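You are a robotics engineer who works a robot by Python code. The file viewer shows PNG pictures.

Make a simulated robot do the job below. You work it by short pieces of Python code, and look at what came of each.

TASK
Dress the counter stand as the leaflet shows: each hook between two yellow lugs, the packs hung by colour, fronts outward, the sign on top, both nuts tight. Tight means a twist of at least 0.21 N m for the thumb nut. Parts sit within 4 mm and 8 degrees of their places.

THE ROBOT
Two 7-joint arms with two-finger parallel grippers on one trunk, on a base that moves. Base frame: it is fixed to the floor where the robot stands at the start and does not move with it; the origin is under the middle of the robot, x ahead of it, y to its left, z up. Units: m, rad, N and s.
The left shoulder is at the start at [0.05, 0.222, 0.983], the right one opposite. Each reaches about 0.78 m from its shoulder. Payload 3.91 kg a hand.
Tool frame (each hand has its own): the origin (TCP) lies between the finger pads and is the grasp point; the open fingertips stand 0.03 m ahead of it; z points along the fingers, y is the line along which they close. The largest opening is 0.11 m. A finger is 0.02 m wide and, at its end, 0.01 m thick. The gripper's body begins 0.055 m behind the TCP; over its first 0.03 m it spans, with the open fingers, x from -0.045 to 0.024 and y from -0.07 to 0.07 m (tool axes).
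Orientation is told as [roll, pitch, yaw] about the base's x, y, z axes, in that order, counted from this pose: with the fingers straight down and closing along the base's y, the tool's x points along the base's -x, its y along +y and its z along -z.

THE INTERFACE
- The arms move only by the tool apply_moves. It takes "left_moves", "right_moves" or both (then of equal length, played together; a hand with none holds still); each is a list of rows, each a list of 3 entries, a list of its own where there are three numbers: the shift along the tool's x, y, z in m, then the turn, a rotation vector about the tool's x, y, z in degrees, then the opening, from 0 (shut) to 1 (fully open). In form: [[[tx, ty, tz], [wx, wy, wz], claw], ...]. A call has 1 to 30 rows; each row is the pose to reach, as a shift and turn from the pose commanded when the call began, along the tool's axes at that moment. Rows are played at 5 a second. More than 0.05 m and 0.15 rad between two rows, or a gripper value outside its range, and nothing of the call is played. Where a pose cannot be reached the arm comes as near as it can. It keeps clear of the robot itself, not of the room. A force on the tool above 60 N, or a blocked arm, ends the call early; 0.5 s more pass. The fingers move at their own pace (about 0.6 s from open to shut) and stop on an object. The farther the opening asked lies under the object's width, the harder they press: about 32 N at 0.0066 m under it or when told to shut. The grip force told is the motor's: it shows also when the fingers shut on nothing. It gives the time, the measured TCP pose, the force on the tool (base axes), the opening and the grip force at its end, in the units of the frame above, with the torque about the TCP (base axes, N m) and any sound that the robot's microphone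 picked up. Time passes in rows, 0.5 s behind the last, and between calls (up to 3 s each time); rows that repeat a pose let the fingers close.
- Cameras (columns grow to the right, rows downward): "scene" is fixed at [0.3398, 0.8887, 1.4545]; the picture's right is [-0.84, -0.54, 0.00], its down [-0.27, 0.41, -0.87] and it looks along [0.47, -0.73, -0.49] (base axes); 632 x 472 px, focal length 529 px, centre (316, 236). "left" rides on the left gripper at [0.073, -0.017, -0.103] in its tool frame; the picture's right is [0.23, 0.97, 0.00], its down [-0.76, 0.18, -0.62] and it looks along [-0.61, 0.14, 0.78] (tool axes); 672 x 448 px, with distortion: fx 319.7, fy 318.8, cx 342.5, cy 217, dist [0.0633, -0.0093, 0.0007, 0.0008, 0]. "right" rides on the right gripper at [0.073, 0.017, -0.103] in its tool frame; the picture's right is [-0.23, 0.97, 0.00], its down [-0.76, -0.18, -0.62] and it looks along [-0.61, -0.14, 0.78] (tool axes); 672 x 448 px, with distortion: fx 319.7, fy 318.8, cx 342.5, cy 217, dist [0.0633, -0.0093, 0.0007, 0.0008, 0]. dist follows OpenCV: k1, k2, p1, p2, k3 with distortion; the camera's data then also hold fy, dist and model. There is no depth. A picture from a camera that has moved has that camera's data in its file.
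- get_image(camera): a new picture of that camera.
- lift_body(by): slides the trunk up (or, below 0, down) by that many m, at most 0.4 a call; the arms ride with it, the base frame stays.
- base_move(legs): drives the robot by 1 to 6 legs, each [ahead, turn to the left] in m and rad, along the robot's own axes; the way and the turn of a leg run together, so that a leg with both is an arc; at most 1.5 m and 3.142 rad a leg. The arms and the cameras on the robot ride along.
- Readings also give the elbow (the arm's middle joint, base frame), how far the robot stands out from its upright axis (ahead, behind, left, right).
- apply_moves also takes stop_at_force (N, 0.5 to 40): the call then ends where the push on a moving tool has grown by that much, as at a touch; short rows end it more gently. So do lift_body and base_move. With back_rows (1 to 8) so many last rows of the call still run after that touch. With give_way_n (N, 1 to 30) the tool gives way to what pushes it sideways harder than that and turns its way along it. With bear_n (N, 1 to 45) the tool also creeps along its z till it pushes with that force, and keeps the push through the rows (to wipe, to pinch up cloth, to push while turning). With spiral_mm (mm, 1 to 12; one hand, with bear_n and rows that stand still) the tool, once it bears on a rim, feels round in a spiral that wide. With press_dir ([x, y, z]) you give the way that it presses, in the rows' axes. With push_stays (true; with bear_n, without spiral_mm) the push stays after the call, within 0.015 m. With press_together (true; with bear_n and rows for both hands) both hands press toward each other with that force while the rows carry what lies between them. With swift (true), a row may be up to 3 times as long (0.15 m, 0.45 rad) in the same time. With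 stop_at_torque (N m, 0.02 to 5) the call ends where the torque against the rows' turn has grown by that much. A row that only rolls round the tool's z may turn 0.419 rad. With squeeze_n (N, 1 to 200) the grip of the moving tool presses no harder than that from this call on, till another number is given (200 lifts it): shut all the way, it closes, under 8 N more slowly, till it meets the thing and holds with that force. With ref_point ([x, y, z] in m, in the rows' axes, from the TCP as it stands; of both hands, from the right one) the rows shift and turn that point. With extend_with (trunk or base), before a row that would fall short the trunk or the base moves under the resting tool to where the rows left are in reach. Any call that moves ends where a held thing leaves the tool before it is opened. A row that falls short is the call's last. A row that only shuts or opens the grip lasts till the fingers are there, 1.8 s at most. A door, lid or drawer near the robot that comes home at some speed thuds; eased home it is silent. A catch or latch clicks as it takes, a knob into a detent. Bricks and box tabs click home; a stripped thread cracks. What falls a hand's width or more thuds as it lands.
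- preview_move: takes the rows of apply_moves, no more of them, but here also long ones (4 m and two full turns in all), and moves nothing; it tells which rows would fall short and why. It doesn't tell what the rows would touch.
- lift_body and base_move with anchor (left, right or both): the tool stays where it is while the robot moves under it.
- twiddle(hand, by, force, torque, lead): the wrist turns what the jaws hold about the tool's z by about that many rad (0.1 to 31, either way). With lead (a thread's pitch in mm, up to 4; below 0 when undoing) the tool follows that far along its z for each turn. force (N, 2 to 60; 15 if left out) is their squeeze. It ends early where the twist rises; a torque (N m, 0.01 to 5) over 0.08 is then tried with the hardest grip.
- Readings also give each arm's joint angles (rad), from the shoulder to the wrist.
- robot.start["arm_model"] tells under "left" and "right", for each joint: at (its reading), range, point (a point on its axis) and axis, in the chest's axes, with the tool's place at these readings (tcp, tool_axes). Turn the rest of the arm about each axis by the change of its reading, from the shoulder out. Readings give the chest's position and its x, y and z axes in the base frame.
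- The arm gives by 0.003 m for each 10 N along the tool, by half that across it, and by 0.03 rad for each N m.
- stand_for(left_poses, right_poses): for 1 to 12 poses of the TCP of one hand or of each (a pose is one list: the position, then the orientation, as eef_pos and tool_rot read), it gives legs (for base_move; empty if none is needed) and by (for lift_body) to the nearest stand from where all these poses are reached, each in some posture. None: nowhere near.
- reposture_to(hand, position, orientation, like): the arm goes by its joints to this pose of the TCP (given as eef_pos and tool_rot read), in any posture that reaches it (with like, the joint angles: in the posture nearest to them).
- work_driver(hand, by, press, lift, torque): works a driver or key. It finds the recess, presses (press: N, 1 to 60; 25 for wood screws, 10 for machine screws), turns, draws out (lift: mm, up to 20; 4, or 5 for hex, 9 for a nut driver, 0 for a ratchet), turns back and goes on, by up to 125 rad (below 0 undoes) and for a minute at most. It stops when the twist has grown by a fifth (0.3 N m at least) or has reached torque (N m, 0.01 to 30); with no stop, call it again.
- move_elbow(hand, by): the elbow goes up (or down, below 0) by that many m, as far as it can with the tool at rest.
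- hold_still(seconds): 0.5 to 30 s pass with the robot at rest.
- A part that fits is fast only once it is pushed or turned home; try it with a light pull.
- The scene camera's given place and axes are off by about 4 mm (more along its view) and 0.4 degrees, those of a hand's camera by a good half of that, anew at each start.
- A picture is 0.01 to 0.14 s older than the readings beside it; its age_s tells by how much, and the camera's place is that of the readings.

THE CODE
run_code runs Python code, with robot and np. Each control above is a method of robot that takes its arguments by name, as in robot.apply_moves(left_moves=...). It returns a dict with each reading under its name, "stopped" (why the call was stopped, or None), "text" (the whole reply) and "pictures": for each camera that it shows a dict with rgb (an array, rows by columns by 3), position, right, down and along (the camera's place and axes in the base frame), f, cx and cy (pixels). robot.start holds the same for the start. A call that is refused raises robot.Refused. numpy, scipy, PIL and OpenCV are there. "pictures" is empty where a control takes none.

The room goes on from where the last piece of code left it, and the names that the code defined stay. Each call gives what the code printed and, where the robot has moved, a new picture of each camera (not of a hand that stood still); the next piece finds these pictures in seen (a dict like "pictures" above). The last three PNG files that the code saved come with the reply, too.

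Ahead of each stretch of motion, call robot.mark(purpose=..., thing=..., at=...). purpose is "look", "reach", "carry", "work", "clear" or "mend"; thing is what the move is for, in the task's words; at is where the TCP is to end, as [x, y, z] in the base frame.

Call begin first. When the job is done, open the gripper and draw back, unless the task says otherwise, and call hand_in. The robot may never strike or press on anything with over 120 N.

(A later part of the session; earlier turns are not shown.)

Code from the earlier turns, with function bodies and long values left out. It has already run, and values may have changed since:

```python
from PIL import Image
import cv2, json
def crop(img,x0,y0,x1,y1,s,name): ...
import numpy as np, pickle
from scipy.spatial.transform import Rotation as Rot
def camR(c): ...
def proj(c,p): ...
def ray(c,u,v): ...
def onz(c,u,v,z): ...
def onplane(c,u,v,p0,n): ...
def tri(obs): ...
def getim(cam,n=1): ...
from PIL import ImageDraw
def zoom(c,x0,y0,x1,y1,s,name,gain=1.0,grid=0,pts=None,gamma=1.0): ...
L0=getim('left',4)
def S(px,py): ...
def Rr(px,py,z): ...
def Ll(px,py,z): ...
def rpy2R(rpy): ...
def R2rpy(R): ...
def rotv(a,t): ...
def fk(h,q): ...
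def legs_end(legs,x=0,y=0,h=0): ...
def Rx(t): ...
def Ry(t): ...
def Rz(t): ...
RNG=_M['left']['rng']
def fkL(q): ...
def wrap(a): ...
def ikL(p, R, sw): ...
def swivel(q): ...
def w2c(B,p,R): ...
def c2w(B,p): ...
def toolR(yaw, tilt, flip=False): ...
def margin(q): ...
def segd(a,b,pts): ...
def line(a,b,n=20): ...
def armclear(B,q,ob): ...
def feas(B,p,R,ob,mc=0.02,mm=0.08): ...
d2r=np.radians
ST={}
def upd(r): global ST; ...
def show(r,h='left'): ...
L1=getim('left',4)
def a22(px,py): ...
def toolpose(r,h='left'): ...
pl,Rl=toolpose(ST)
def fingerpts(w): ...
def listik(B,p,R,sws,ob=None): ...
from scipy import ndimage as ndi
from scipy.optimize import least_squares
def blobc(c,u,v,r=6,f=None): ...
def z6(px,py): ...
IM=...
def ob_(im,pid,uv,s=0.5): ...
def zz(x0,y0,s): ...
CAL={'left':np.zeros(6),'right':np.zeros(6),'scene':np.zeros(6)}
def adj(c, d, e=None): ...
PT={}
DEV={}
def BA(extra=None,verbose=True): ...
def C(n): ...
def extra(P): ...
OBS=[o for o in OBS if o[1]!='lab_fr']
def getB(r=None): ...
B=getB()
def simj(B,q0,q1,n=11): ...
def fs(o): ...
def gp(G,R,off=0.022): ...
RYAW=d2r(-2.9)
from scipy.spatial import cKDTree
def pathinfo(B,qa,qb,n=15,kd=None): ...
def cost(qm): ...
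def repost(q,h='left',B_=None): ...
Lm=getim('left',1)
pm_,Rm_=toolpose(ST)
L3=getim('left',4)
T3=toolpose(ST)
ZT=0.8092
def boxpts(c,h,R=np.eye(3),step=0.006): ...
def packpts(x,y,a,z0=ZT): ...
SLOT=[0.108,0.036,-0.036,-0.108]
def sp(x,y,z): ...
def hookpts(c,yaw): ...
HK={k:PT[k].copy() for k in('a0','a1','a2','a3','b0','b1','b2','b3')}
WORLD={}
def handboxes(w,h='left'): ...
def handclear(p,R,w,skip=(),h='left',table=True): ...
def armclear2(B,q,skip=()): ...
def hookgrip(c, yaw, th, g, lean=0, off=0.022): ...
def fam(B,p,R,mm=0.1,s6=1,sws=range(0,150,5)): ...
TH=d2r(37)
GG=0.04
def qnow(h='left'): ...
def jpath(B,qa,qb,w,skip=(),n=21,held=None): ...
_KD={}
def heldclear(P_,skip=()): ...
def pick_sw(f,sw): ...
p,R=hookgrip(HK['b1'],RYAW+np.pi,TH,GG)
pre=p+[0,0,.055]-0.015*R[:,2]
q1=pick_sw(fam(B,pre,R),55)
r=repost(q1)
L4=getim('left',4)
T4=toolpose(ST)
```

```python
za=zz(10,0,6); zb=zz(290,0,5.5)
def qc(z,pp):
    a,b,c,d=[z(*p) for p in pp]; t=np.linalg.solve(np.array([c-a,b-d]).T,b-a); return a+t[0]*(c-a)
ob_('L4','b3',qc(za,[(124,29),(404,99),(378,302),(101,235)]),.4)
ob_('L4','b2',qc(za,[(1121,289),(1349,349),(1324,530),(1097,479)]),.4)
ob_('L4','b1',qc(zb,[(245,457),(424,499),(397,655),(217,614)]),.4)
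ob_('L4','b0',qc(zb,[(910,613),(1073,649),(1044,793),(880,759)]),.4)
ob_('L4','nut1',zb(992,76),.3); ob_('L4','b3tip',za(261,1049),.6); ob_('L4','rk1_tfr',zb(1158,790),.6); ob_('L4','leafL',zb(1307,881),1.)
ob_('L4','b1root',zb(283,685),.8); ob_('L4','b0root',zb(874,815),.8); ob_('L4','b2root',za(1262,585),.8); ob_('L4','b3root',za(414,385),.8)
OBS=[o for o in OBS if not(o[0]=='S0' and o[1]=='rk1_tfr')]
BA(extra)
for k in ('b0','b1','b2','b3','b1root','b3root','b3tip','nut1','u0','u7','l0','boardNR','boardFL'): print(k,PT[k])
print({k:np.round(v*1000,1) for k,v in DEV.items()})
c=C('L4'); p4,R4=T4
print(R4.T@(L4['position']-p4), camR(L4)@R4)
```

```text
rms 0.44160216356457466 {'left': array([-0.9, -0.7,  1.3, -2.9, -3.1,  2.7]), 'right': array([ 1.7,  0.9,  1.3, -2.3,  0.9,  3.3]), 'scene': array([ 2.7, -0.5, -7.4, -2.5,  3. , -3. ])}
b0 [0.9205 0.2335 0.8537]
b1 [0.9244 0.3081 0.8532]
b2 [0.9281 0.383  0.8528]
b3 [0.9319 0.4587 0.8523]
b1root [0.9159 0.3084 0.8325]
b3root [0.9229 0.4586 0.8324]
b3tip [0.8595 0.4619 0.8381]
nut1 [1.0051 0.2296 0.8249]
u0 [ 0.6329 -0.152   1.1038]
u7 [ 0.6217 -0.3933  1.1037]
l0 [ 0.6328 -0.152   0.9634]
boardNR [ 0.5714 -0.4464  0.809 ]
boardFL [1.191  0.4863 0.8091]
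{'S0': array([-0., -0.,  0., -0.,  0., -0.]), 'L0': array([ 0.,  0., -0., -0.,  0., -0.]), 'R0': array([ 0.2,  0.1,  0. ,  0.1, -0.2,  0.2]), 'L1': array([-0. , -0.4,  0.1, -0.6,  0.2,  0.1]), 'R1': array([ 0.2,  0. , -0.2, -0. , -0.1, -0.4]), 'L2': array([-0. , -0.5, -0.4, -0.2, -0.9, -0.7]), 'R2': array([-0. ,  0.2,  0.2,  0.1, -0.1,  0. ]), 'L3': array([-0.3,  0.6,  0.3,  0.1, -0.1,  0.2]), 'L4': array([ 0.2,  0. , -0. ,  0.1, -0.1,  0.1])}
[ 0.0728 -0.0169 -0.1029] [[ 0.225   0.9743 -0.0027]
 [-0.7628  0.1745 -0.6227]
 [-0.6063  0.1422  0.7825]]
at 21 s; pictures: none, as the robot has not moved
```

```python
from scipy.spatial.transform import Slerp
MOUNT={'left':(np.array([0.0733,-0.0168,-0.1031]),None),'right':(np.array([0.0733,0.0168,-0.1031]),None)}
def cur(h='left'): return toolpose(ST,h)
CLAW={'left':1.0,'right':1.0}
def mkrows(p0,R0,w0,wps,v=0.03,wv=0.12,blend=0.0):
    # wps: list of (p,R,claw); even steps along the polyline, corners rounded
    P_=[p0]+[np.array(a[0],float) for a in wps]; Rs=[R0]+[a[1] for a in wps]; W=[w0]+[a[2] for a in wps]
    vs=v if np.ndim(v) else [v]*len(wps)
    T=[0]
    for i in range(len(wps)):
        T.append(T[-1]+max(np.linalg.norm(P_[i+1]-P_[i])/vs[i],Rot.from_matrix(Rs[i].T@Rs[i+1]).magnitude()/wv,0.3))
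    n=int(np.ceil(T[-1]-1e-6)); ts=np.linspace(0,T[-1],n+1)[1:]
    sl=Slerp(T,Rot.from_matrix(Rs)); P_=np.array(P_); out=[]
    for t in ts:
        b=min(blend,t,T[-1]-t); tt=np.linspace(t-b,t+b,7)
        p=np.array([np.interp(tt,T,P_[:,k]).mean() for k in range(3)])
        out.append((p,sl(np.clip(tt,0,T[-1])).mean().as_matrix(),float(np.interp(t,T,W))))
    return out
def torows(p0,R0,poses):
    return [[[float(x) for x in R0.T@(p-p0)],[float(x) for x in Rot.from_matrix(R0.T@R).as_rotvec(degrees=True)],float(np.clip(w,0,1))] for p,R,w in poses]
def move(wps,h='left',v=0.03,wv=0.12,blend=0.0,tail=(),start=None,prev=True,**kw):
    p0,R0=start or cur(h)
    poses=mkrows(p0,R0,CLAW[h],wps,v,wv,blend)
    for w in tail: poses.append((poses[-1][0],poses[-1][1],w))
    rows=torows(p0,R0,poses); assert len(rows)<=30,len(rows)
    if prev:
        pv=robot.preview_move(**{h+'_moves':rows})
        if 'every row is in reach' not in pv['text']: print('PREVIEW',pv['text']); raise RuntimeError('out of reach')
    r=upd(robot.apply_moves(**{h+'_moves':rows},**kw)); CLAW[h]=poses[-1][2]
    return r
def nudge(d,h='left',rot=None,n=1,claw=None,**kw):
    # shift d in base axes from the commanded pose
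    p0,R0=cur(h); w=CLAW[h] if claw is None else claw
    rv=np.zeros(3) if rot is None else np.degrees(R0.T@np.array(rot))
    rows=[[[float(x) for x in R0.T@np.array(d)*(i+1)/n],[float(x) for x in rv*(i+1)/n],float(w)] for i in range(n)]
    r=upd(robot.apply_moves(**{h+'_moves':rows},**kw)); CLAW[h]=w
    return r
for k in('b0','b1','b2','b3'): HK[k]=PT[k].copy(); HK[k][2]=0.8527
for k in('a0','a1','a2','a3'): HK[k]=PT[k].copy(); HK[k][2]=0.8527
RYAW=-np.arctan2(HK['b3'][0]-HK['b0'][0],HK['b3'][1]-HK['b0'][1]); print(np.degrees(RYAW))
p,R=hookgrip(HK['b1'],RYAW+np.pi,TH,GG)
r=move([(p+[0,0,.025]-0.004*R[:,2],R,0.22),(p,R,0.2)],v=[.012,.012],tail=[0.2,0]); show(r); print(p,R2rpy(R))
L5=getim('left',4); T5=toolpose(ST)
zoom(L5,150,0,550,290,3.6,'a.png',1.8,10)
```

```text
-2.8927854017249794
stop None | pos [0.8695, 0.3115, 0.8519] rot [-0.007, 0.645, 3.081] F [0.4, 0.0, -0.3] T [0.01, 0.04, -0.01] w 0.0028 31.8 q [1.641, 2.361, -2.34, 1.513, -2.077, 0.237, 0.618] elb [0.54, 0.3467, 1.1951]
    left joints allow a turn about the tool's z of : [4.538, -2.793]
[0.8712 0.3108 0.8508] [0.     0.6458 3.0911]
at 23 s; pictures: scene, left, a.png
```

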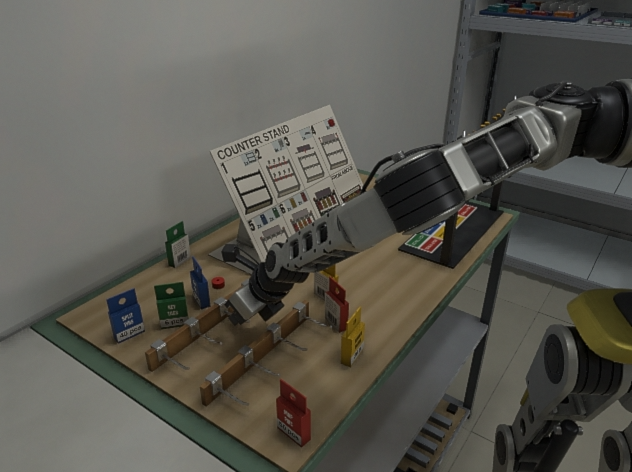

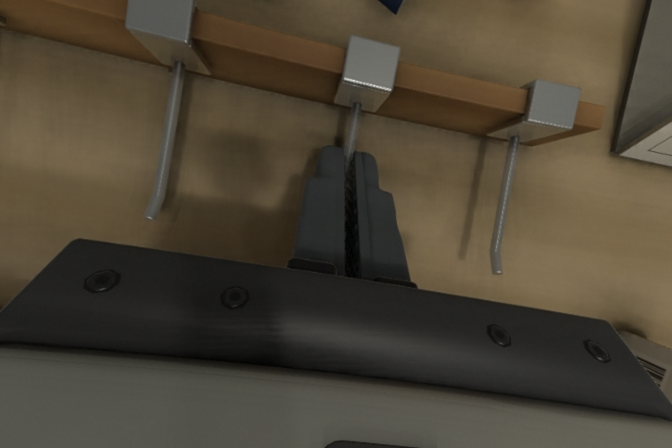

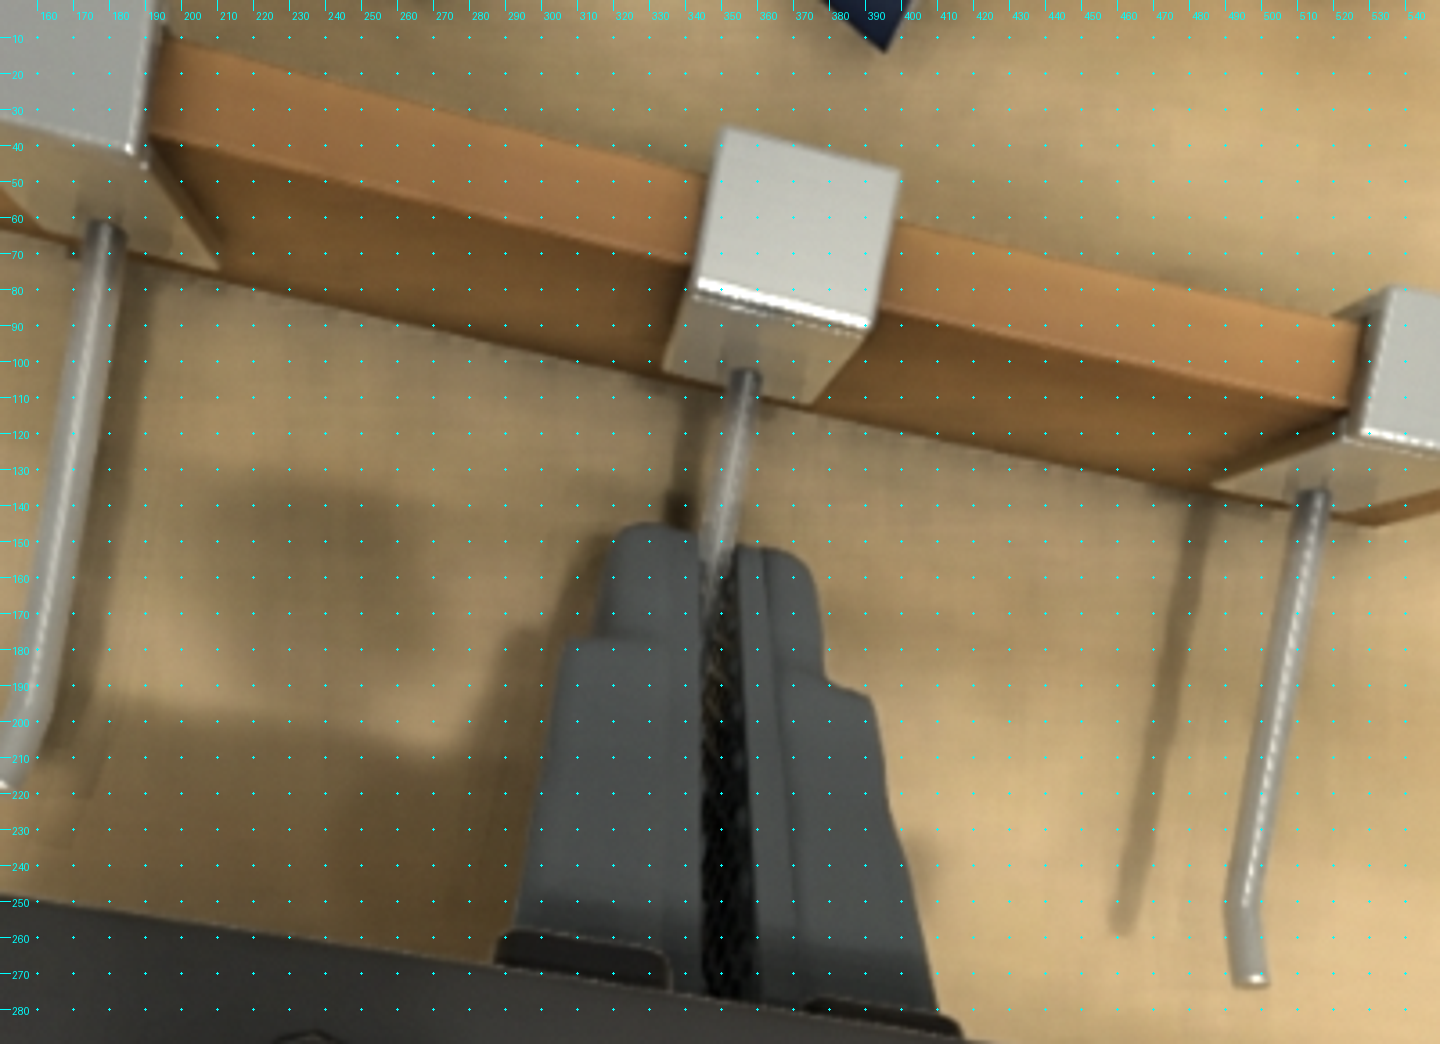

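```python
def edgefit(c,segs,x0,sig,rad=(4,2.5,1.5,1.5),step=1.5,mask=None,draw=None,feat=None,minq=2.0):
    # segs(x): list of (a,b,sign); sign +1: feature rises along the left normal in the picture, 0: either
    a=np.asarray(c['rgb'],float); F=a if feat is None else feat(a)[...,None]
    F=ndi.gaussian_filter(F,(0.6,0.6,0)); x=np.array(x0,float); x00=x.copy(); H,W=F.shape[:2]
    for r_ in rad:
        data=[]
        for j,(A,Bp,sg) in enumerate(segs(x)):
            ua,ub=proj(c,A),proj(c,Bp); n=max(3,int(np.linalg.norm(ua-ub)/step)); n=min(n,60); ts=np.linspace(0,1,n)
            U=proj(c,A+ts[:,None]*(Bp-A)); d=(ub-ua)/np.linalg.norm(ub-ua); nr=np.array([d[1],-d[0]])
            ss=np.arange(-r_-.5,r_+.51,.25)
            for t,u in zip(ts,U):
                if not(2<u[0]<W-3 and 2<u[1]<H-3) or (mask is not None and not mask(u)): continue
                Q=u+ss[:,None]*nr; pr=np.stack([ndi.map_coordinates(F[...,k],[Q[:,1],Q[:,0]],order=1,mode='nearest') for k in range(F.shape[2])],1)
                g=pr[4:]-pr[:-4]; g=np.linalg.norm(g,axis=1) if sg==0 else sg*g.mean(1)
                i=g.argmax()
                if i==0 or i==len(g)-1 or g[i]<minq: continue
                lo,hi=max(0,i-4),min(len(g),i+5); wgt=np.clip(g[lo:hi]-0.6*g[i],0,None); s=(ss[2:-2][lo:hi]*wgt).sum()/wgt.sum()
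                data.append((j,t,*(u+s*nr),*nr))
        D=np.array(data); J=D[:,0].astype(int)
        def res(x):
            S_=segs(x); A=np.array([s[0] for s in S_])[J]; Bp=np.array([s[1] for s in S_])[J]
            U=proj(c,A+D[:,1:2]*(Bp-A)); return np.concatenate([((U-D[:,2:4])*D[:,4:6]).sum(1)/0.4,(x-x00)/np.array(sig)*2])
        s=least_squares(res,x,loss='soft_l1',x_scale=np.array(sig)); x=s.x
    e=s.fun[:len(D)]*0.4
    info=dict(n=len(D),rms=round(float(np.sqrt(np.mean(e**2))),2),per=[(int(j),int((J==j).sum()),round(float(np.median(e[J==j])),2)) for j in np.unique(J)])
    return x,info
def drawsegs(c,S_,x0,y0,x1,y1,s,name,gain=1.8,gamma=1.0):
    zoom(c,x0,y0,x1,y1,s,name,gain,0,None,gamma); im=Image.open(name); d=ImageDraw.Draw(im)
    for sg in S_:
        U=proj(c,line(sg[0],sg[1],8)); U=(U-[x0,y0]+.5)*s; d.line([tuple(u) for u in U],fill=(255,0,255))
    im.save(name)
CW,CL=0.010,0.0085
def clipsegs(c0,R,cw=CW,cl=CL,low=True):
    f=lambda *v: c0+R@np.array(v); m=.0012
    S_=[(f(-cl,-cw+m,0),f(-cl,cw-m,0),0),(f(-cl+m,cw,0),f(cl-m,cw,0),0),(f(-cl+m,-cw,0),f(cl-m,-cw,0),0)]
    if low: S_+=[(f(cl,cw,-.004),f(cl,cw,-.026),0),(f(cl,-cw,-.004),f(cl,-cw,-.026),0)]
    return S_
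IM['L5']=(L5,'left'); c=C('L5'); Rh=Rz(RYAW+np.pi)
def railsegs(c0,R,ys=((.014,.058),(-.058,-.014)),t=.005):
    f=lambda *v: c0+R@np.array(v); S_=[]
    for a,b in ys: S_+=[(f(-t,a,-.003),f(-t,b,-.003),0),(f(t,a,-.003),f(t,b,-.003),0)]
    return S_
def sg(x):
    R=Rh@Rz(x[3]); S_=clipsegs(HK['b1']+x[:3],R,x[4],x[5])+railsegs(HK['b1']+x[:3]+R@[x[6],0,0],R,t=x[7])
    S_+=clipsegs(HK['b0']+x[8:11],R,x[4],x[5],False)[:3]
    return S_
x,info=edgefit(c,sg,[0,0,0,0,.01,.0085,0,.005,0,0,0],[.003,.003,.0001,.02,.001,.001,.001,.001,.003,.003,.0001]); print(x*1000,info)
drawsegs(c,sg(x),200,0,600,160,3.7,'a.png')
```

```text
[-0.192   1.9594  0.0015  3.8209  9.7033  9.2373 -0.7481  4.5916 -0.1376  0.5036 -0.0027] {'n': 401, 'rms': 0.26, 'per': [(0, 29, 0.0), (1, 27, -0.01), (2, 25, 0.12), (3, 1, -0.17), (4, 1, -0.81), (5, 60, 0.0), (6, 60, -0.02), (7, 60, -0.01), (8, 60, 0.03), (9, 26, 0.01), (10, 26, -0.0), (11, 26, -0.02)]}
at 23 s; pictures: a.png
```

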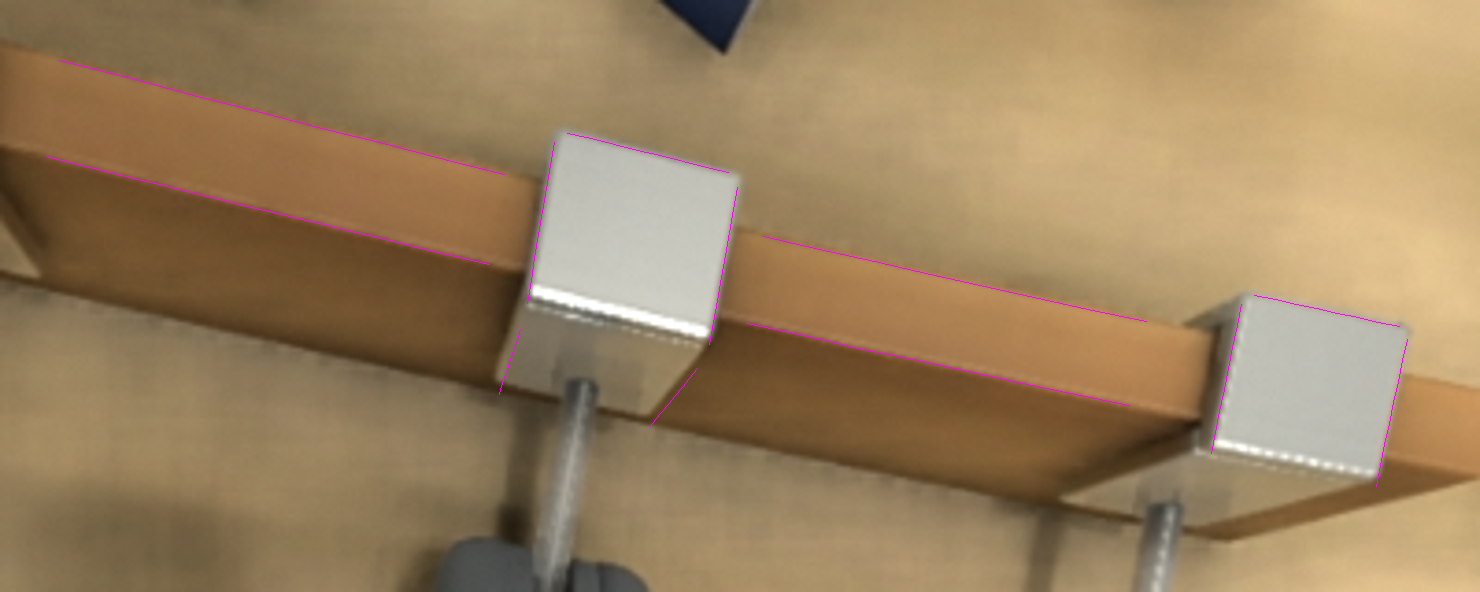

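```python
CW,CL=0.0097,0.0084
def fitclip(c,c0,R,rad=(6,3,1.5,1.5)):
    def sg(x): return clipsegs(c0+R@[x[0],x[1],0],R@Rz(x[2]),x[3],CL,False)
    x,info=edgefit(c,sg,[0,0,0,CW],[.005,.005,.03,.001],rad=rad,step=1.)
    return c0+R@[x[0],x[1],0],R@Rz(x[2]),x,info,sg(x)
def tocam(c,p,R): return camR(c)@(p-c['position']),camR(c)@R
def fromcam(c,p,R): return camR(c).T@p+c['position'],camR(c).T@R
cp,cR,x,info,_=fitclip(c,HK['b1']+[0,.002,0],Rh); print(cp,x,info)
INCAM=tocam(c,cp,cR)
# tool pose as seen from the calibrated camera
_ms=[(L1,(pl,Rl)),(L3,T3),(L4,T4),(L5,T5),(Lm,(pm_,Rm_)),(L0,toolpose(robot.start))]
MR=Rot.from_matrix([T[1].T@camR(cc).T for cc,T in _ms]).mean().as_matrix(); MP=np.mean([T[1].T@(cc['position']-T[0]) for cc,T in _ms],0); print(MP,MR.T)
_MRn=np.array([[0.2275,0.9738,0],[-0.7618,0.178,-0.6228],[-0.6065,0.1417,0.7824]]).T; u_,_,v_=np.linalg.svd(_MRn); MRn={'left':u_@v_}
MRn['right']=np.diag([1,-1,1])@MRn['left']@np.diag([-1,1,1])
MPn={'left':np.array([.0733,-.0168,-.1031]),'right':np.array([.0733,.0168,-.1031])}
def camfrom(p,R,tmpl,h='left'):
    o=dict(tmpl); o['position']=p+R@MPn[h]; o['right'],o['down'],o['along']=(R@MRn[h]).T; return adj(o,CAL[h])
def toolfromcam(c,h='left'):
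    R=camR(c).T@MRn[h].T; return c['position']-R@MPn[h],R
def fused(c,T,h='left'):
    p,R=toolfromcam(c,h); return (p+T[0])/2,Rot.from_matrix([R,T[1]]).mean().as_matrix()
def snap(h='left',n=3):
    c=getim(h,n); p,R=fused(c,cur(h),h); return camfrom(p,R,c,h),p,R
def intool(pc,Rc,h='left'):
    c0=camfrom(np.zeros(3),np.eye(3),L5,h); return fromcam(c0,pc,Rc)
HT=intool(*INCAM); print('clip in tool',HT[0],Rot.from_matrix((R.T@Rh).T@HT[1]).as_rotvec(degrees=True), R.T@(HK['b1']-p))
def toolfor(HT,c0,Rw): R=Rw@HT[1].T; return c0-R@HT[0],R
SC=(PT['u0']+PT['u7'])/2; SC[2]=0; SYAW=-np.arctan2(PT['u0'][0]-PT['u7'][0],PT['u0'][1]-PT['u7'][1]); RS=Rz(SYAW); ZLO,ZUP=0.961,1.1015
held=hookpts(np.zeros(3),0)@HT[1].T+HT[0]
pl1=p+[0,0,.075]
qa=pick_sw(fam(B,pl1,R),60)
pp,Rp=toolfor(HT,sp(.03,SLOT[0],ZLO+.003+.035),RS)
for sw in(70,80,90):
    qb=pick_sw(fam(B,pp,Rp),sw); print(sw,np.round(qb,2),jpath(B,qa,qb,.003,['Hb1'],held=held))
simj(B,qa,qb,8)
```

```text
[0.925  0.31   0.8527] [-0.0007  0.     -0.007   0.0097] {'n': 121, 'rms': 0.26, 'per': [(0, 44, 0.01), (1, 38, -0.0), (2, 39, 0.07)]}
[ 0.0731 -0.0175 -0.1025] [[ 0.2268  0.9739 -0.0002]
 [-0.7618  0.1773 -0.623 ]
 [-0.6068  0.1414  0.7822]]
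clip in tool [ 0.0448 -0.0002  0.0307] [ 0.3681 -0.0965 -0.0142] [ 0.0437 -0.      0.0305]
70 [ 1.87  1.17 -2.21  1.5  -0.8   1.45 -2.01] {'hand': (0.0134, 'Py1', 'box', np.float64(0.4)), 'arm': (0.1073, 'Py1', 'fore', np.float64(0.35)), 'held': (0.007, 'leaf', np.float64(0.25)), 'dev': np.float64(0.108), 'sink': np.float64(0.05), 'L': np.float64(0.57)}
80 [ 1.58  1.22 -1.81  1.5  -0.93  1.54 -1.93] {'hand': (0.0251, 'Hb0', 'tip-', np.float64(0.2)), 'arm': (0.1218, 'frame', 'fore', np.float64(1.0)), 'held': (0.0046, 'leaf', np.float64(0.3)), 'dev': np.float64(0.102), 'sink': np.float64(0.024), 'L': np.float64(0.56)}
90 [ 1.23  1.22 -1.36  1.5  -1.06  1.65 -1.87] {'hand': (0.0315, 'leaf', 'tip-', np.float64(0.3)), 'arm': (0.1169, 'frame', 'fore', np.float64(1.0)), 'held': (0.0008, 'leaf', np.float64(0.3)), 'dev': np.float64(0.107), 'sink': np.float64(0.0), 'L': np.float64(0.57)}
0.0 tcp [0.871 0.311 0.926] z [ 0.6  -0.03 -0.8 ] W [0.76 0.32 1.08] E [0.52 0.35 1.24] dev0.00
0.1 tcp [0.902 0.246 0.929] z [ 0.5  -0.07 -0.87] W [0.81 0.26 1.09] E [0.57 0.34 1.24] dev0.05
0.3 tcp [0.915 0.17  0.931] z [ 0.36 -0.12 -0.93] W [0.85 0.19 1.11] E [0.62 0.31 1.24] dev0.09
0.4 tcp [0.908 0.089 0.934] z [ 0.19 -0.16 -0.97] W [0.87 0.12 1.12] E [0.66 0.28 1.23] dev0.10
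0.6 tcp [0.88  0.009 0.939] z [-0.   -0.18 -0.98] W [0.88 0.04 1.13] E [0.69 0.24 1.22] dev0.10
0.7 tcp [ 0.836 -0.064  0.951] z [-0.21 -0.16 -0.96] W [ 0.88 -0.03  1.13] E [0.72 0.2  1.21] dev0.09
0.9 tcp [ 0.779 -0.124  0.97 ] z [-0.42 -0.1  -0.9 ] W [ 0.86 -0.11  1.14] E [0.74 0.15 1.2 ] dev0.05
1.0 tcp [ 0.716 -0.168  0.996] z [-0.6   0.02 -0.8 ] W [ 0.83 -0.17  1.15] E [0.74 0.1  1.18] dev0.00
at 23 s; pictures: none, as the robot has not moved
```

```python
def jac(q):
    p,R,pts,axs=fk('left',q); return np.vstack([np.cross(axs,p-pts).T,axs.T])
def simcart(B,q,poses,sub=4):
    q=q.copy(); out=[]
    for pw,Rw,w in poses:
        pc,Rc=w2c(B,pw,Rw)
        for it in range(25):
            p,R=fkL(q)[:2]; e=np.concatenate([pc-p,Rot.from_matrix(Rc@R.T).as_rotvec()])
            if np.linalg.norm(e)<1e-4: break
            if it<sub: e=e/(sub-it)
            J=jac(q); dq=J.T@np.linalg.solve(J@J.T+1e-5*np.eye(6),e)
            hit=(q+dq<RNG[:,0])|(q+dq>RNG[:,1])
            if hit.any(): J[:,hit]=0; dq=J.T@np.linalg.solve(J@J.T+1e-5*np.eye(6),e)
            q=np.clip(q+dq,RNG[:,0],RNG[:,1])
        out.append(q.copy())
    return out
qq=simcart(B,np.array([1.384,2.421,-2.129,1.682,-1.922,0.269,0.586]),mkrows(*T4,1,[(p,R,0)],.012)); print(qq[-1],qnow(),np.degrees(swivel(qq[-1])),np.degrees(swivel(qnow())))
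def checkpath(poses,w,skip=(),held=None,q=None,verbose=False,B_=None,first=0):
    B_=B_ or getB(); qs=simcart(B_,qnow() if q is None else q,poses); bh=ba=bo=(9,); mm=9
    for i,((pw,Rw,cl_),q_) in enumerate(zip(poses,qs)):
        if i<first: continue
        a=handclear(pw,Rw,w if w is not None else cl_*.11,skip,table=False); b=armclear2(B_,q_,skip); o=(9,) if held is None else heldclear(held@Rw.T+pw,skip)
        if a[0]<bh[0]: bh=a+(i,)
        if b[0]<ba[0]: ba=b+(i,)
        if o[0]<bo[0]: bo=o+(i,)
        mm=min(mm,margin(q_))
        if verbose: print(i,np.round(pw,3),np.round(q_,2),'sw%.0f'%np.degrees(swivel(q_)),a,b,o)
    print('rows',len(poses),'hand',bh,'arm',ba,'held',bo,'margin %.2f'%mm,'end sw %.0f'%np.degrees(swivel(qs[-1])))
    return qs
def yawR(R,a): return Rz(a)@R
p0,R0_=cur()
lift=p0+[0,0,.04]
pp,Rp=toolfor(HT,sp(.012,SLOT[0],ZLO+.003+.032),RS)
Rmid=Rz(-np.pi/2)@toolR(RYAW,d2r(20),True)
wps=[(lift,R0_,0),(np.array([.865,.26,.985]),Rz(-.35)@R0_,0),(np.array([.83,.03,1.01]),Rmid,0),(pp+[.05,.02,.012],Rz(.25)@Rp,0),(pp,Rp,0)]
poses=mkrows(p0,R0_,0,wps,[.012,.04,.045,.04,.02],.14,1.0)
qs=checkpath(poses,.003,['Hb1'],held,verbose=True)
print(robot.preview_move(left_moves=torows(p0,R0_,poses)[:30])['text'])
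```

```text
[ 1.6314  2.3641 -2.3297  1.5249 -2.0755  0.2438  0.6267] [ 1.641  2.361 -2.34   1.513 -2.077  0.237  0.618] 59.05243056369027 58.97045368464838
0 [0.87  0.312 0.864] [ 1.58  2.37 -2.3   1.55 -2.05  0.25  0.62] sw58 (0.0252, 'railb', 'tip-') (0.0981, 'Py2', 'fore') (0.0005, 'railb')
1 [0.87  0.312 0.875] [ 1.54  2.37 -2.26  1.58 -2.02  0.25  0.61] sw57 (0.0264, 'railb', 'tip-') (0.1071, 'Py2', 'fore') (0.0005, 'railb')
2 [0.869 0.309 0.89 ] [ 1.46  2.37 -2.21  1.61 -1.97  0.24  0.59] sw55 (0.0338, 'railb', 'tip-') (0.1187, 'Py2', 'fore') (0.0147, 'railb')
3 [0.868 0.299 0.913] [ 1.27  2.34 -2.15  1.66 -1.77  0.14  0.47] sw47 (0.0519, 'railb', 'tip-') (0.1382, 'Py2', 'fore') (0.0383, 'railb')
4 [0.867 0.282 0.946] [ 1.29  2.43 -2.03  1.72 -1.43  0.27 -0.01] sw55 (0.0776, 'railb', 'tip-') (0.1667, 'Py2', 'fore') (0.0543, 'Pb2')
5 [0.865 0.262 0.973] [ 1.34  2.48 -1.92  1.77 -1.33  0.42 -0.22] sw63 (0.0993, 'Hb0', 'tip-') (0.1926, 'Py2', 'fore') (0.0837, 'Pb2')
6 [0.862 0.239 0.986] [ 1.35  2.49 -1.86  1.8  -1.29  0.52 -0.34] sw67 (0.1106, 'Hb0', 'tip-') (0.2064, 'Pr2', 'fore') (0.0901, 'leaf')
7 [0.858 0.214 0.99 ] [ 1.36  2.47 -1.82  1.83 -1.28  0.59 -0.43] sw68 (0.0932, 'Py1', 'tip+') (0.2084, 'Pr2', 'fore') (0.0839, 'leaf')
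8 [0.854 0.188 0.993] [ 1.35  2.43 -1.79  1.85 -1.27  0.66 -0.5 ] sw70 (0.0771, 'Py1', 'tip+') (0.2102, 'Pr2', 'fore') (0.0837, 'Py1')
9 [0.85  0.163 0.996] [ 1.35  2.39 -1.75  1.86 -1.26  0.72 -0.57] sw71 (0.0669, 'Py1', 'tip+') (0.2111, 'frame', 'upper') (0.0771, 'Py1')
10 [0.846 0.138 0.998] [ 1.34  2.34 -1.71  1.87 -1.25  0.79 -0.63] sw72 (0.065, 'Py1', 'tip+') (0.2111, 'frame', 'upper') (0.0797, 'Py1')
11 [0.843 0.113 1.001] [ 1.33  2.28 -1.67  1.88 -1.25  0.86 -0.69] sw73 (0.071, 'Py1', 'tip+') (0.2111, 'frame', 'upper') (0.0841, 'Py1')
12 [0.839 0.088 1.004] [ 1.32  2.21 -1.63  1.87 -1.24  0.93 -0.74] sw74 (0.0837, 'Py1', 'tip+') (0.2111, 'frame', 'upper') (0.0923, 'Py1')
13 [0.835 0.063 1.006] [ 1.31  2.13 -1.58  1.86 -1.24  1.   -0.79] sw75 (0.1004, 'Py1', 'tip+') (0.2111, 'frame', 'upper') (0.1059, 'Py1')
14 [0.83  0.039 1.009] [ 1.31  2.06 -1.55  1.85 -1.23  1.07 -0.85] sw77 (0.1185, 'Py1', 'tip+') (0.2108, 'leaf', 'fore') (0.1219, 'Py1')
15 [0.824 0.018 1.01 ] [ 1.31  2.   -1.53  1.83 -1.21  1.13 -0.93] sw78 (0.1353, 'Py1', 'tip+') (0.2046, 'leaf', 'fore') (0.1362, 'Py1')
16 [ 0.816 -0.001  1.009] [ 1.33  1.94 -1.54  1.81 -1.17  1.16 -1.03] sw79 (0.1361, 'leaf', 'housing') (0.1985, 'leaf', 'fore') (0.149, 'Py1')
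17 [ 0.808 -0.019  1.009] [ 1.34  1.89 -1.54  1.79 -1.13  1.2  -1.14] sw80 (0.1374, 'leaf', 'housing') (0.1922, 'leaf', 'fore') (0.1321, 'frame')
18 [ 0.799 -0.037  1.008] [ 1.35  1.83 -1.54  1.76 -1.09  1.24 -1.23] sw81 (0.1378, 'frame', 'cam') (0.1857, 'leaf', 'fore') (0.1144, 'frame')
19 [ 0.791 -0.055  1.008] [ 1.36  1.76 -1.55  1.73 -1.06  1.29 -1.33] sw81 (0.1257, 'frame', 'cam') (0.1793, 'leaf', 'fore') (0.0985, 'frame')
20 [ 0.783 -0.073  1.007] [ 1.36  1.69 -1.55  1.69 -1.03  1.33 -1.43] sw82 (0.1136, 'frame', 'tip+') (0.1733, 'leaf', 'fore') (0.0848, 'frame')
21 [ 0.775 -0.091  1.007] [ 1.37  1.61 -1.55  1.65 -1.01  1.37 -1.52] sw83 (0.1019, 'frame', 'tip+') (0.1679, 'leaf', 'fore') (0.0727, 'frame')
22 [ 0.766 -0.109  1.006] [ 1.37  1.53 -1.54  1.61 -0.99  1.42 -1.61] sw83 (0.0925, 'frame', 'tip+') (0.1632, 'leaf', 'fore') (0.0616, 'frame')
23 [ 0.758 -0.127  1.006] [ 1.37  1.45 -1.54  1.56 -0.97  1.47 -1.7 ] sw84 (0.0846, 'frame', 'tip+') (0.1596, 'leaf', 'fore') (0.053, 'frame')
24 [ 0.748 -0.142  1.005] [ 1.37  1.38 -1.54  1.52 -0.97  1.52 -1.77] sw85 (0.0755, 'frame', 'tip+') (0.1503, 'frame', 'fore') (0.0454, 'frame')
25 [ 0.734 -0.153  1.002] [ 1.37  1.32 -1.54  1.52 -0.98  1.54 -1.82] sw85 (0.0642, 'frame', 'tip+') (0.1372, 'frame', 'fore') (0.0344, 'frame')
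26 [ 0.716 -0.161  0.998] [ 1.37  1.29 -1.55  1.55 -0.99  1.55 -1.84] sw85 (0.051, 'frame', 'tip+') (0.1226, 'frame', 'fore') (0.0175, 'frame')
27 [ 0.698 -0.168  0.993] [ 1.36  1.24 -1.55  1.58 -1.01  1.56 -1.86] sw85 (0.0365, 'frame', 'tip+') (0.108, 'frame', 'fore') (0.0063, 'frame')
rows 28 hand (0.0252, 'railb', 'tip-', 0) arm (0.0981, 'Py2', 'fore', 0) held (0.0005, 'railb', 0) margin 0.08 end sw 85
every row is in reach
at 23 s; pictures: scene
```

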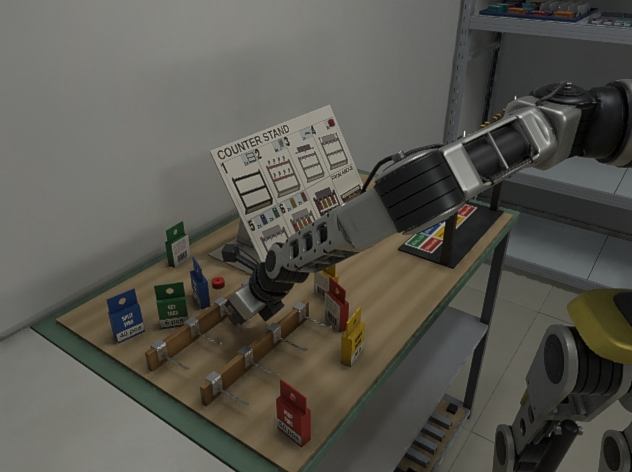

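```python
def play(poses,h='left',start=None,**kw):
    p0,R0=start or cur(h); r=None
    while poses:
        n=len(poses) if len(poses)<=30 else int(np.ceil(len(poses)/np.ceil(len(poses)/30)))
        ch,poses=poses[:n],poses[n:]; rows=torows(p0,R0,ch)
        pv=robot.preview_move(**{h+'_moves':rows})
        if 'every row is in reach' not in pv['text']: print('PREVIEW',pv['text']); raise RuntimeError('out of reach')
        r=upd(robot.apply_moves(**{h+'_moves':rows},**kw)); CLAW[h]=ch[-1][2]
        if r['stopped']: break
        p0,R0=ch[-1][0],ch[-1][1]
    return r
robot.mark(purpose='carry',thing='hook',at=[float(v) for v in toolfor(HT,sp(0,SLOT[0],ZLO+.003),RS)[0]])
r=play(poses); show(r); print(pp,R2rpy(Rp),np.round(qs[-1],2))
c6,p6,R6=snap(); L6=getim('left',3); T6=cur()
zoom(c6,0,0,672,300,2.2,'a.png',1.8,50,proj(c6,np.array([PT['l%d'%i] for i in range(8)])))
```

```text
stop None | pos [0.7018, -0.1674, 0.9915] rot [-0.012, 0.646, -0.052] F [-0.2, 0.3, -0.1] T [0.01, -0.01, 0.02] w 0.0028 31.5 q [1.306, 1.241, -1.475, 1.569, -1.028, 1.576, -1.854] elb [0.7452, 0.106, 1.1895]
    left joints allow a turn about the tool's z of : [1.047, -4.887]
[ 0.6985 -0.1676  0.9935] [-0.0081  0.6474 -0.0511] [ 1.36  1.24 -1.55  1.58 -1.01  1.56 -1.86]
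at 29 s; pictures: scene, left, a.png
```

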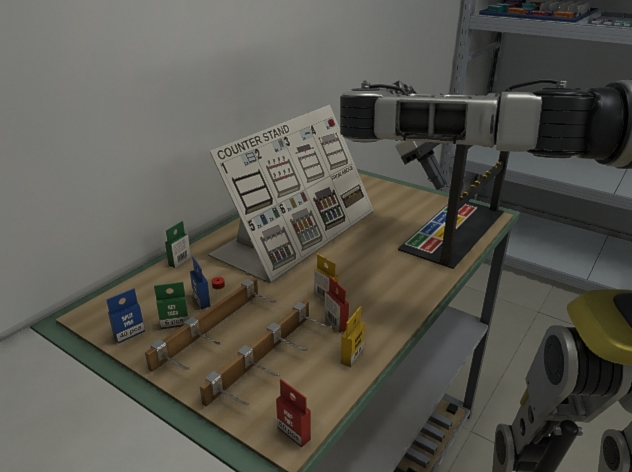

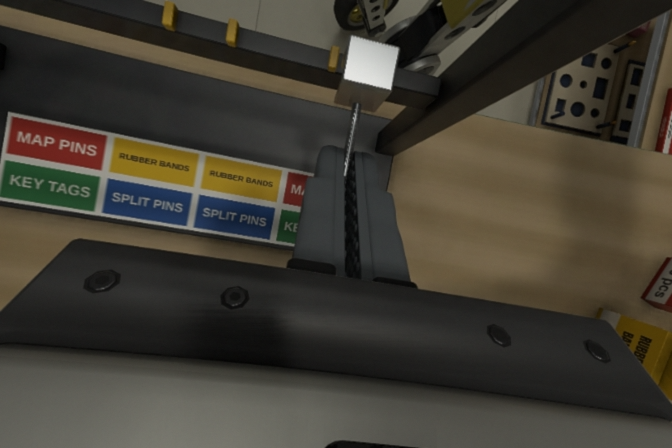

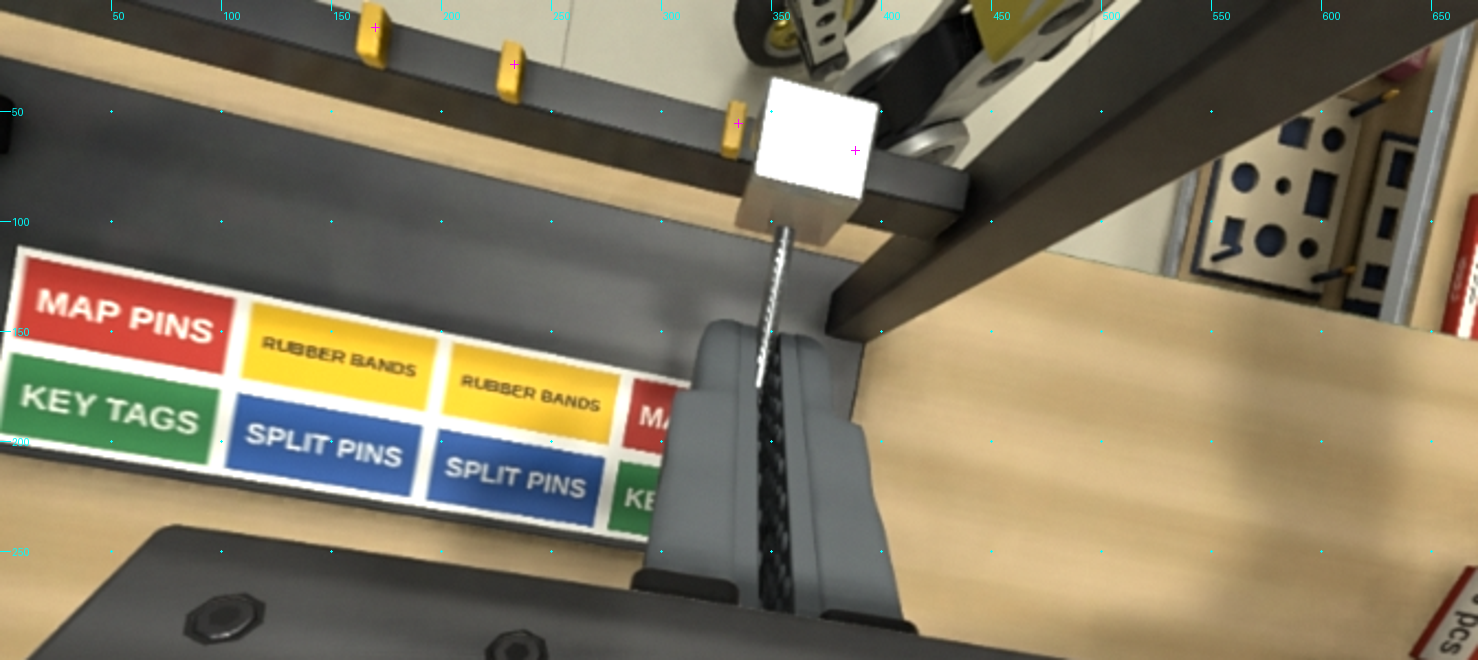

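```python
zoom(c6,140,0,460,130,4.7,'a.png',2.2,10)
IM['L6']=(L6,'left')
ob_('L6','lab_br',a22(17,245),.5)
zoom(c6,0,90,320,260,4.5,'b.png',1.5,10)
```

```text
at 29 s; pictures: a.png, b.png
```

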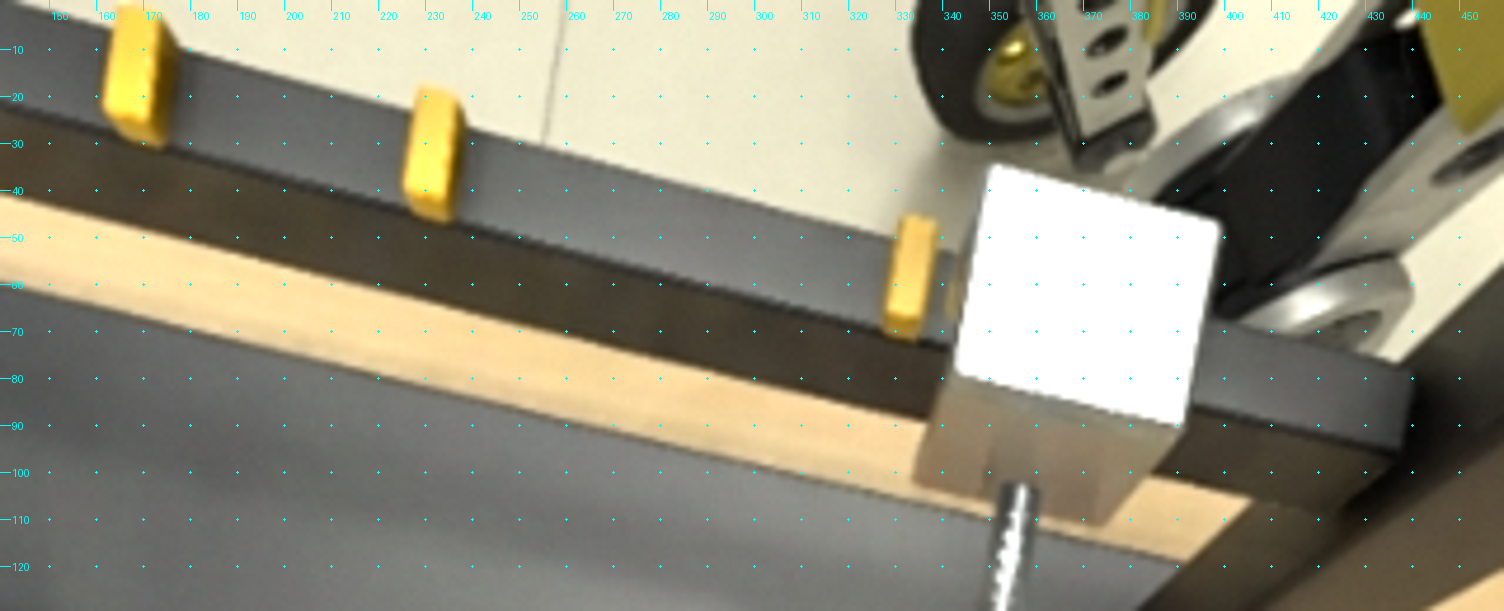

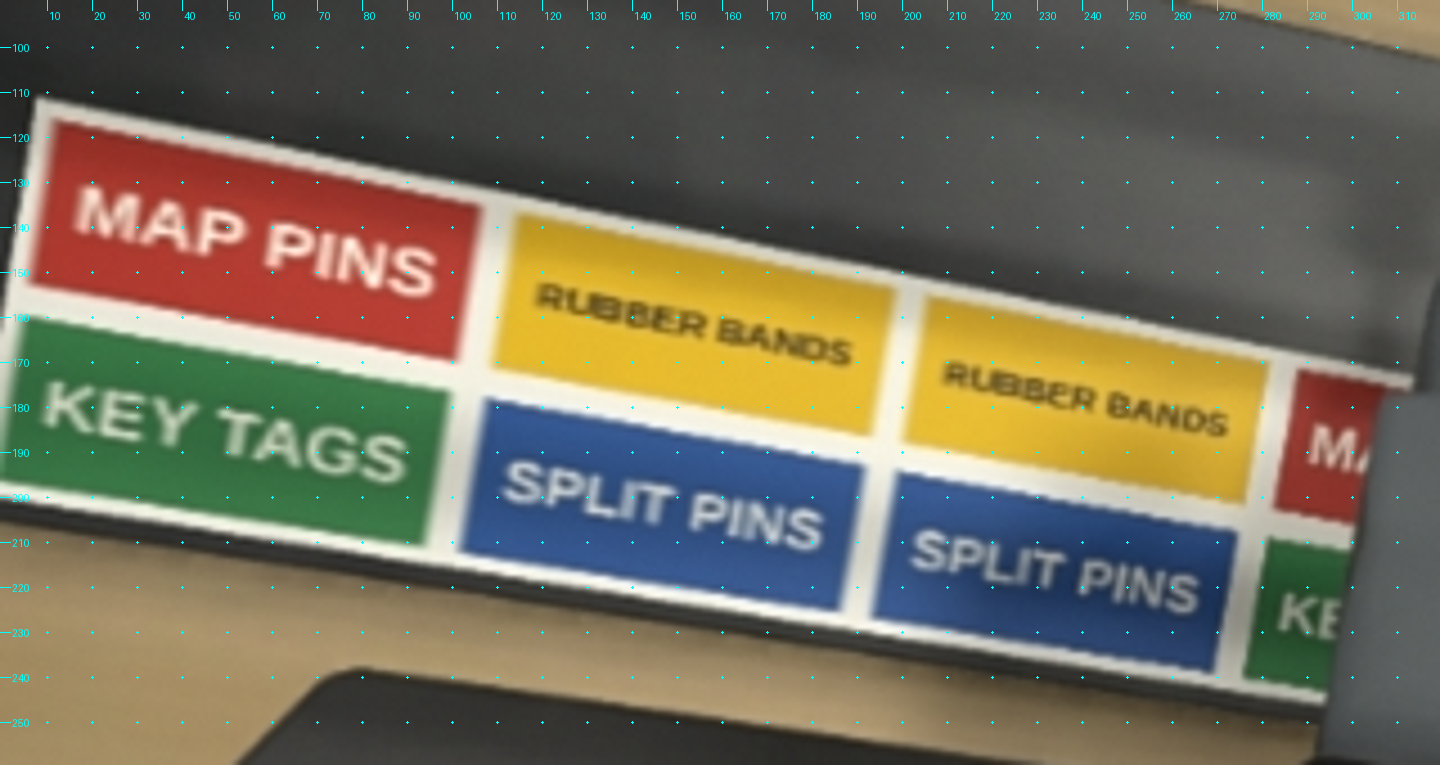

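```python
LUGY=[s+d for s in SLOT for d in(.013,-.013)]
STD=dict(t=.005,hb=.025,hl=.005,lw=.002)
def standsegs(c,O,R,z,slot,filled=(),std=None,bottom=True):
    # O: stand origin (z=0), z: top of the bar; slot: index of the slot hidden by the held clip
    d=std or STD; t,hb,hl,lw=d['t'],d['hb'],d['hl'],d['lw']; f=lambda *v: O+R@np.array(v); S_=[]
    cy=(R.T@(c['position']-O))[1]
    gaps=[(SLOT[i+1]+.019,SLOT[i]-.019,i+1,i) for i in range(3)]+[(SLOT[0]+.019,.146,0,None),(-.146,SLOT[3]-.019,None,3)]
    for a,b,ia,ib in gaps:
        if ia is not None and ia==slot: a+=.003
        if ib is not None and ib==slot: b-=.003
        S_+=[(f(-t,a,z),f(-t,b,z),0),(f(t,a,z),f(t,b,z),0)]
        if bottom: S_.append((f(t,a+.004,z-hb),f(t,b-.004,z-hb),0))
    for i in range(4):
        if i!=slot and i not in filled: S_+=[(f(-t,SLOT[i]-.007,z),f(-t,SLOT[i]+.007,z),0),(f(t,SLOT[i]-.007,z),f(t,SLOT[i]+.007,z),0)]
    for j,y in enumerate(LUGY):
        for s in(1,-1):
            inner=(j%2==0)==(s<0)
            if j//2==slot and (inner or slot_hide): continue
            if j//2 in filled and inner: continue
            zz_=z if (cy-y)*s>0 else z+hl
            S_.append((f(-t+.002,y+s*lw,zz_),f(t-.002,y+s*lw,zz_),0))
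    return S_
slot_hide=False
def clipmask(c,cp,cR,pad=3):
    U=proj(c,cp+np.array([[a*.009,b*.0105,z] for a in(1,-1) for b in(1,-1) for z in(0,-.029)])@cR.T).astype(np.float32)
    hull=cv2.convexHull(U); return lambda u: cv2.pointPolygonTest(hull,(float(u[0]),float(u[1])),True)<-pad
cp6,cR6=fromcam(c6,*INCAM)
cp_,cR_,x,info,Sg=fitclip(c6,cp6,cR6,rad=(3,1.5,1.5)); print('clip',x,info)
msk=clipmask(c6,cp6,cR6)
def sg(x): return standsegs(c6,SC+RS@[x[0],x[1],0],RS@Rz(x[3]),ZLO+x[2],0,std=dict(t=x[4],hb=x[5],hl=x[6],lw=x[7]))
x,info=edgefit(c6,sg,[.002,-.0007,0,0,.005,.025,.005,.002],[.004,.004,.004,.02,.001,.005,.002,.0005],mask=lambda u: msk(u) and u[1]<150,step=1.); print(x*1000,info)
drawsegs(c6,sg(x)+Sg,60,0,460,130,3.7,'a.png',2.2)
O6=SC+RS@[x[0],x[1],0]; R6s=RS@Rz(x[3])
print('clip in stand',R6s.T@(cp6-O6)-[0,SLOT[0],ZLO+x[2]+.003],Rot.from_matrix(R6s.T@cR6).as_rotvec(degrees=True))
```

```text
clip [ 0.0001 -0.0001 -0.0005  0.0094] {'n': 119, 'rms': 0.14, 'per': [(0, 42, 0.02), (1, 38, 0.04), (2, 39, 0.01)]}
[ 3.0238 -0.6314  3.0403  1.0854  4.3072 22.0938  0.6194  1.7675] {'n': 475, 'rms': 0.17, 'per': [(0, 60, -0.01), (1, 60, 0.02), (2, 45, 0.03), (3, 3, -0.14), (4, 52, -0.01), (5, 60, -0.01), (9, 27, -0.0), (10, 32, -0.04), (11, 14, 0.1), (15, 35, 0.02), (16, 35, 0.01), (22, 10, 0.0), (23, 10, -0.05), (24, 10, -0.03), (25, 11, 0.02), (26, 11, 0.0)]}
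clip in stand [0.011  0.0008 0.027 ] [-0.1673 -0.108  -0.0119]
at 29 s; pictures: a.png
```

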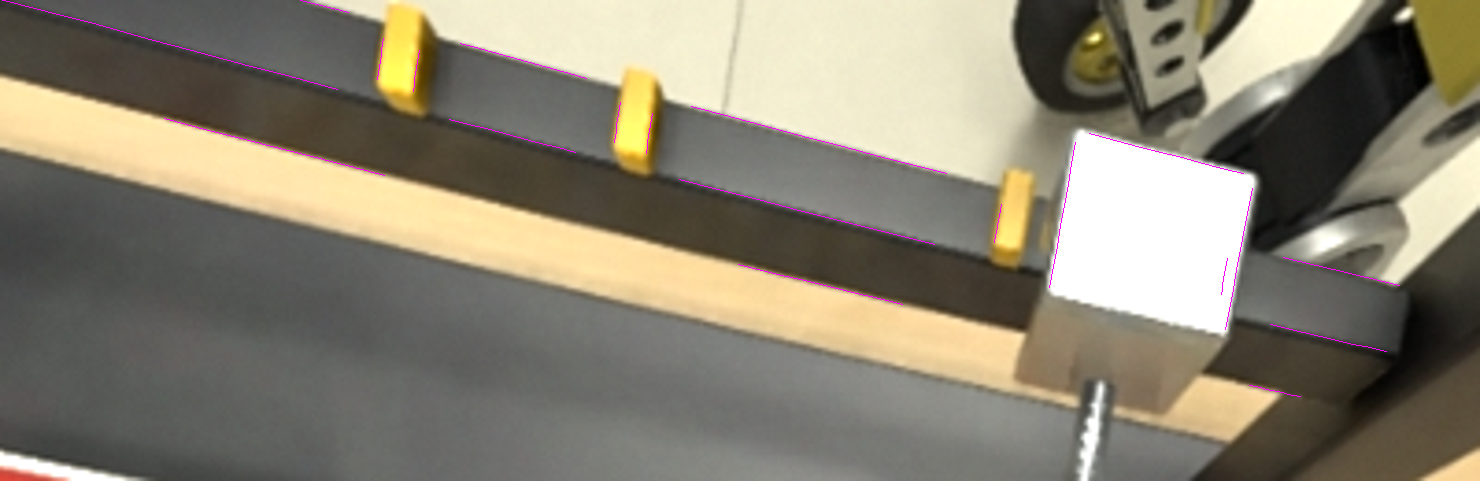

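```python
def standsegs(c,O,R,z,slot,filled=(),std=None,bottom=True):
    d=std or STD; t,hb,hl,lw=d['t'],d['hb'],d['hl'],d['lw']; f=lambda *v: O+R@np.array(v); S_=[]
    gaps=[(SLOT[i+1]+.019,SLOT[i]-.019) for i in range(3)]+[(SLOT[0]+.019,.146),(-.146,SLOT[3]-.019)]
    for a,b in gaps:
        S_+=[(f(-t,a,z),f(-t,b,z),0),(f(t,a,z),f(t,b,z),0)]
        if bottom: S_.append((f(t,a+.004,z-hb),f(t,b-.004,z-hb),0))
    for i in range(4):
        if i!=slot and i not in filled: S_+=[(f(-t,SLOT[i]-.007,z),f(-t,SLOT[i]+.007,z),0),(f(t,SLOT[i]-.007,z),f(t,SLOT[i]+.007,z),0)]
    for j,y in enumerate(LUGY):
        for s in(1,-1):
            inner=(j%2==0)==(s<0)
            if j//2 in filled and inner: continue
            S_.append((f(-t+.0015,y+s*lw,z+hl),f(t-.0015,y+s*lw,z+hl),0))
        S_.append((f(-t,y-.001,z+hl),f(-t,y+.001,z+hl),0))
    return S_
def sg(x): return standsegs(c6,SC+RS@[x[0],x[1],0],RS@Rz(x[3]),ZLO+x[2],0,std=dict(t=x[4],hb=x[5],hl=x[6],lw=x[7]))
x,info=edgefit(c6,sg,[.002,-.0007,0,0,.0045,.022,.004,.0018],[.004,.004,.004,.02,.001,.005,.003,.0005],rad=(3,2,1.5,1.5),mask=lambda u: msk(u) and u[1]<150,step=1.); print(x*1000,info)
drawsegs(c6,sg(x)+Sg,140,0,460,130,4.7,'a.png',2.2)
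O6=SC+RS@[x[0],x[1],0]; R6s=RS@Rz(x[3])
print('clip in stand',R6s.T@(cp6-O6)-[0,SLOT[0],ZLO+x[2]+.003],Rot.from_matrix(R6s.T@cR6).as_rotvec(degrees=True))
```

```text
[ 0.8059 -0.7299 -1.9175  1.1401  4.4526 22.8245  5.172   1.805 ] {'n': 524, 'rms': 0.2, 'per': [(0, 60, -0.0), (1, 60, 0.03), (2, 49, 0.02), (3, 7, -0.08), (4, 58, -0.0), (5, 58, -0.02), (9, 27, 0.02), (10, 34, -0.03), (11, 17, 0.1), (15, 34, 0.02), (16, 33, 0.01), (24, 13, 0.19), (25, 13, -0.26), (26, 4, -0.07), (27, 12, -0.15), (28, 13, -0.07), (29, 4, 0.04), (30, 14, -0.15), (31, 14, 0.17)]}
clip in stand [0.0133 0.0009 0.032 ] [-0.1673 -0.108  -0.0151]
at 29 s; pictures: a.png
```

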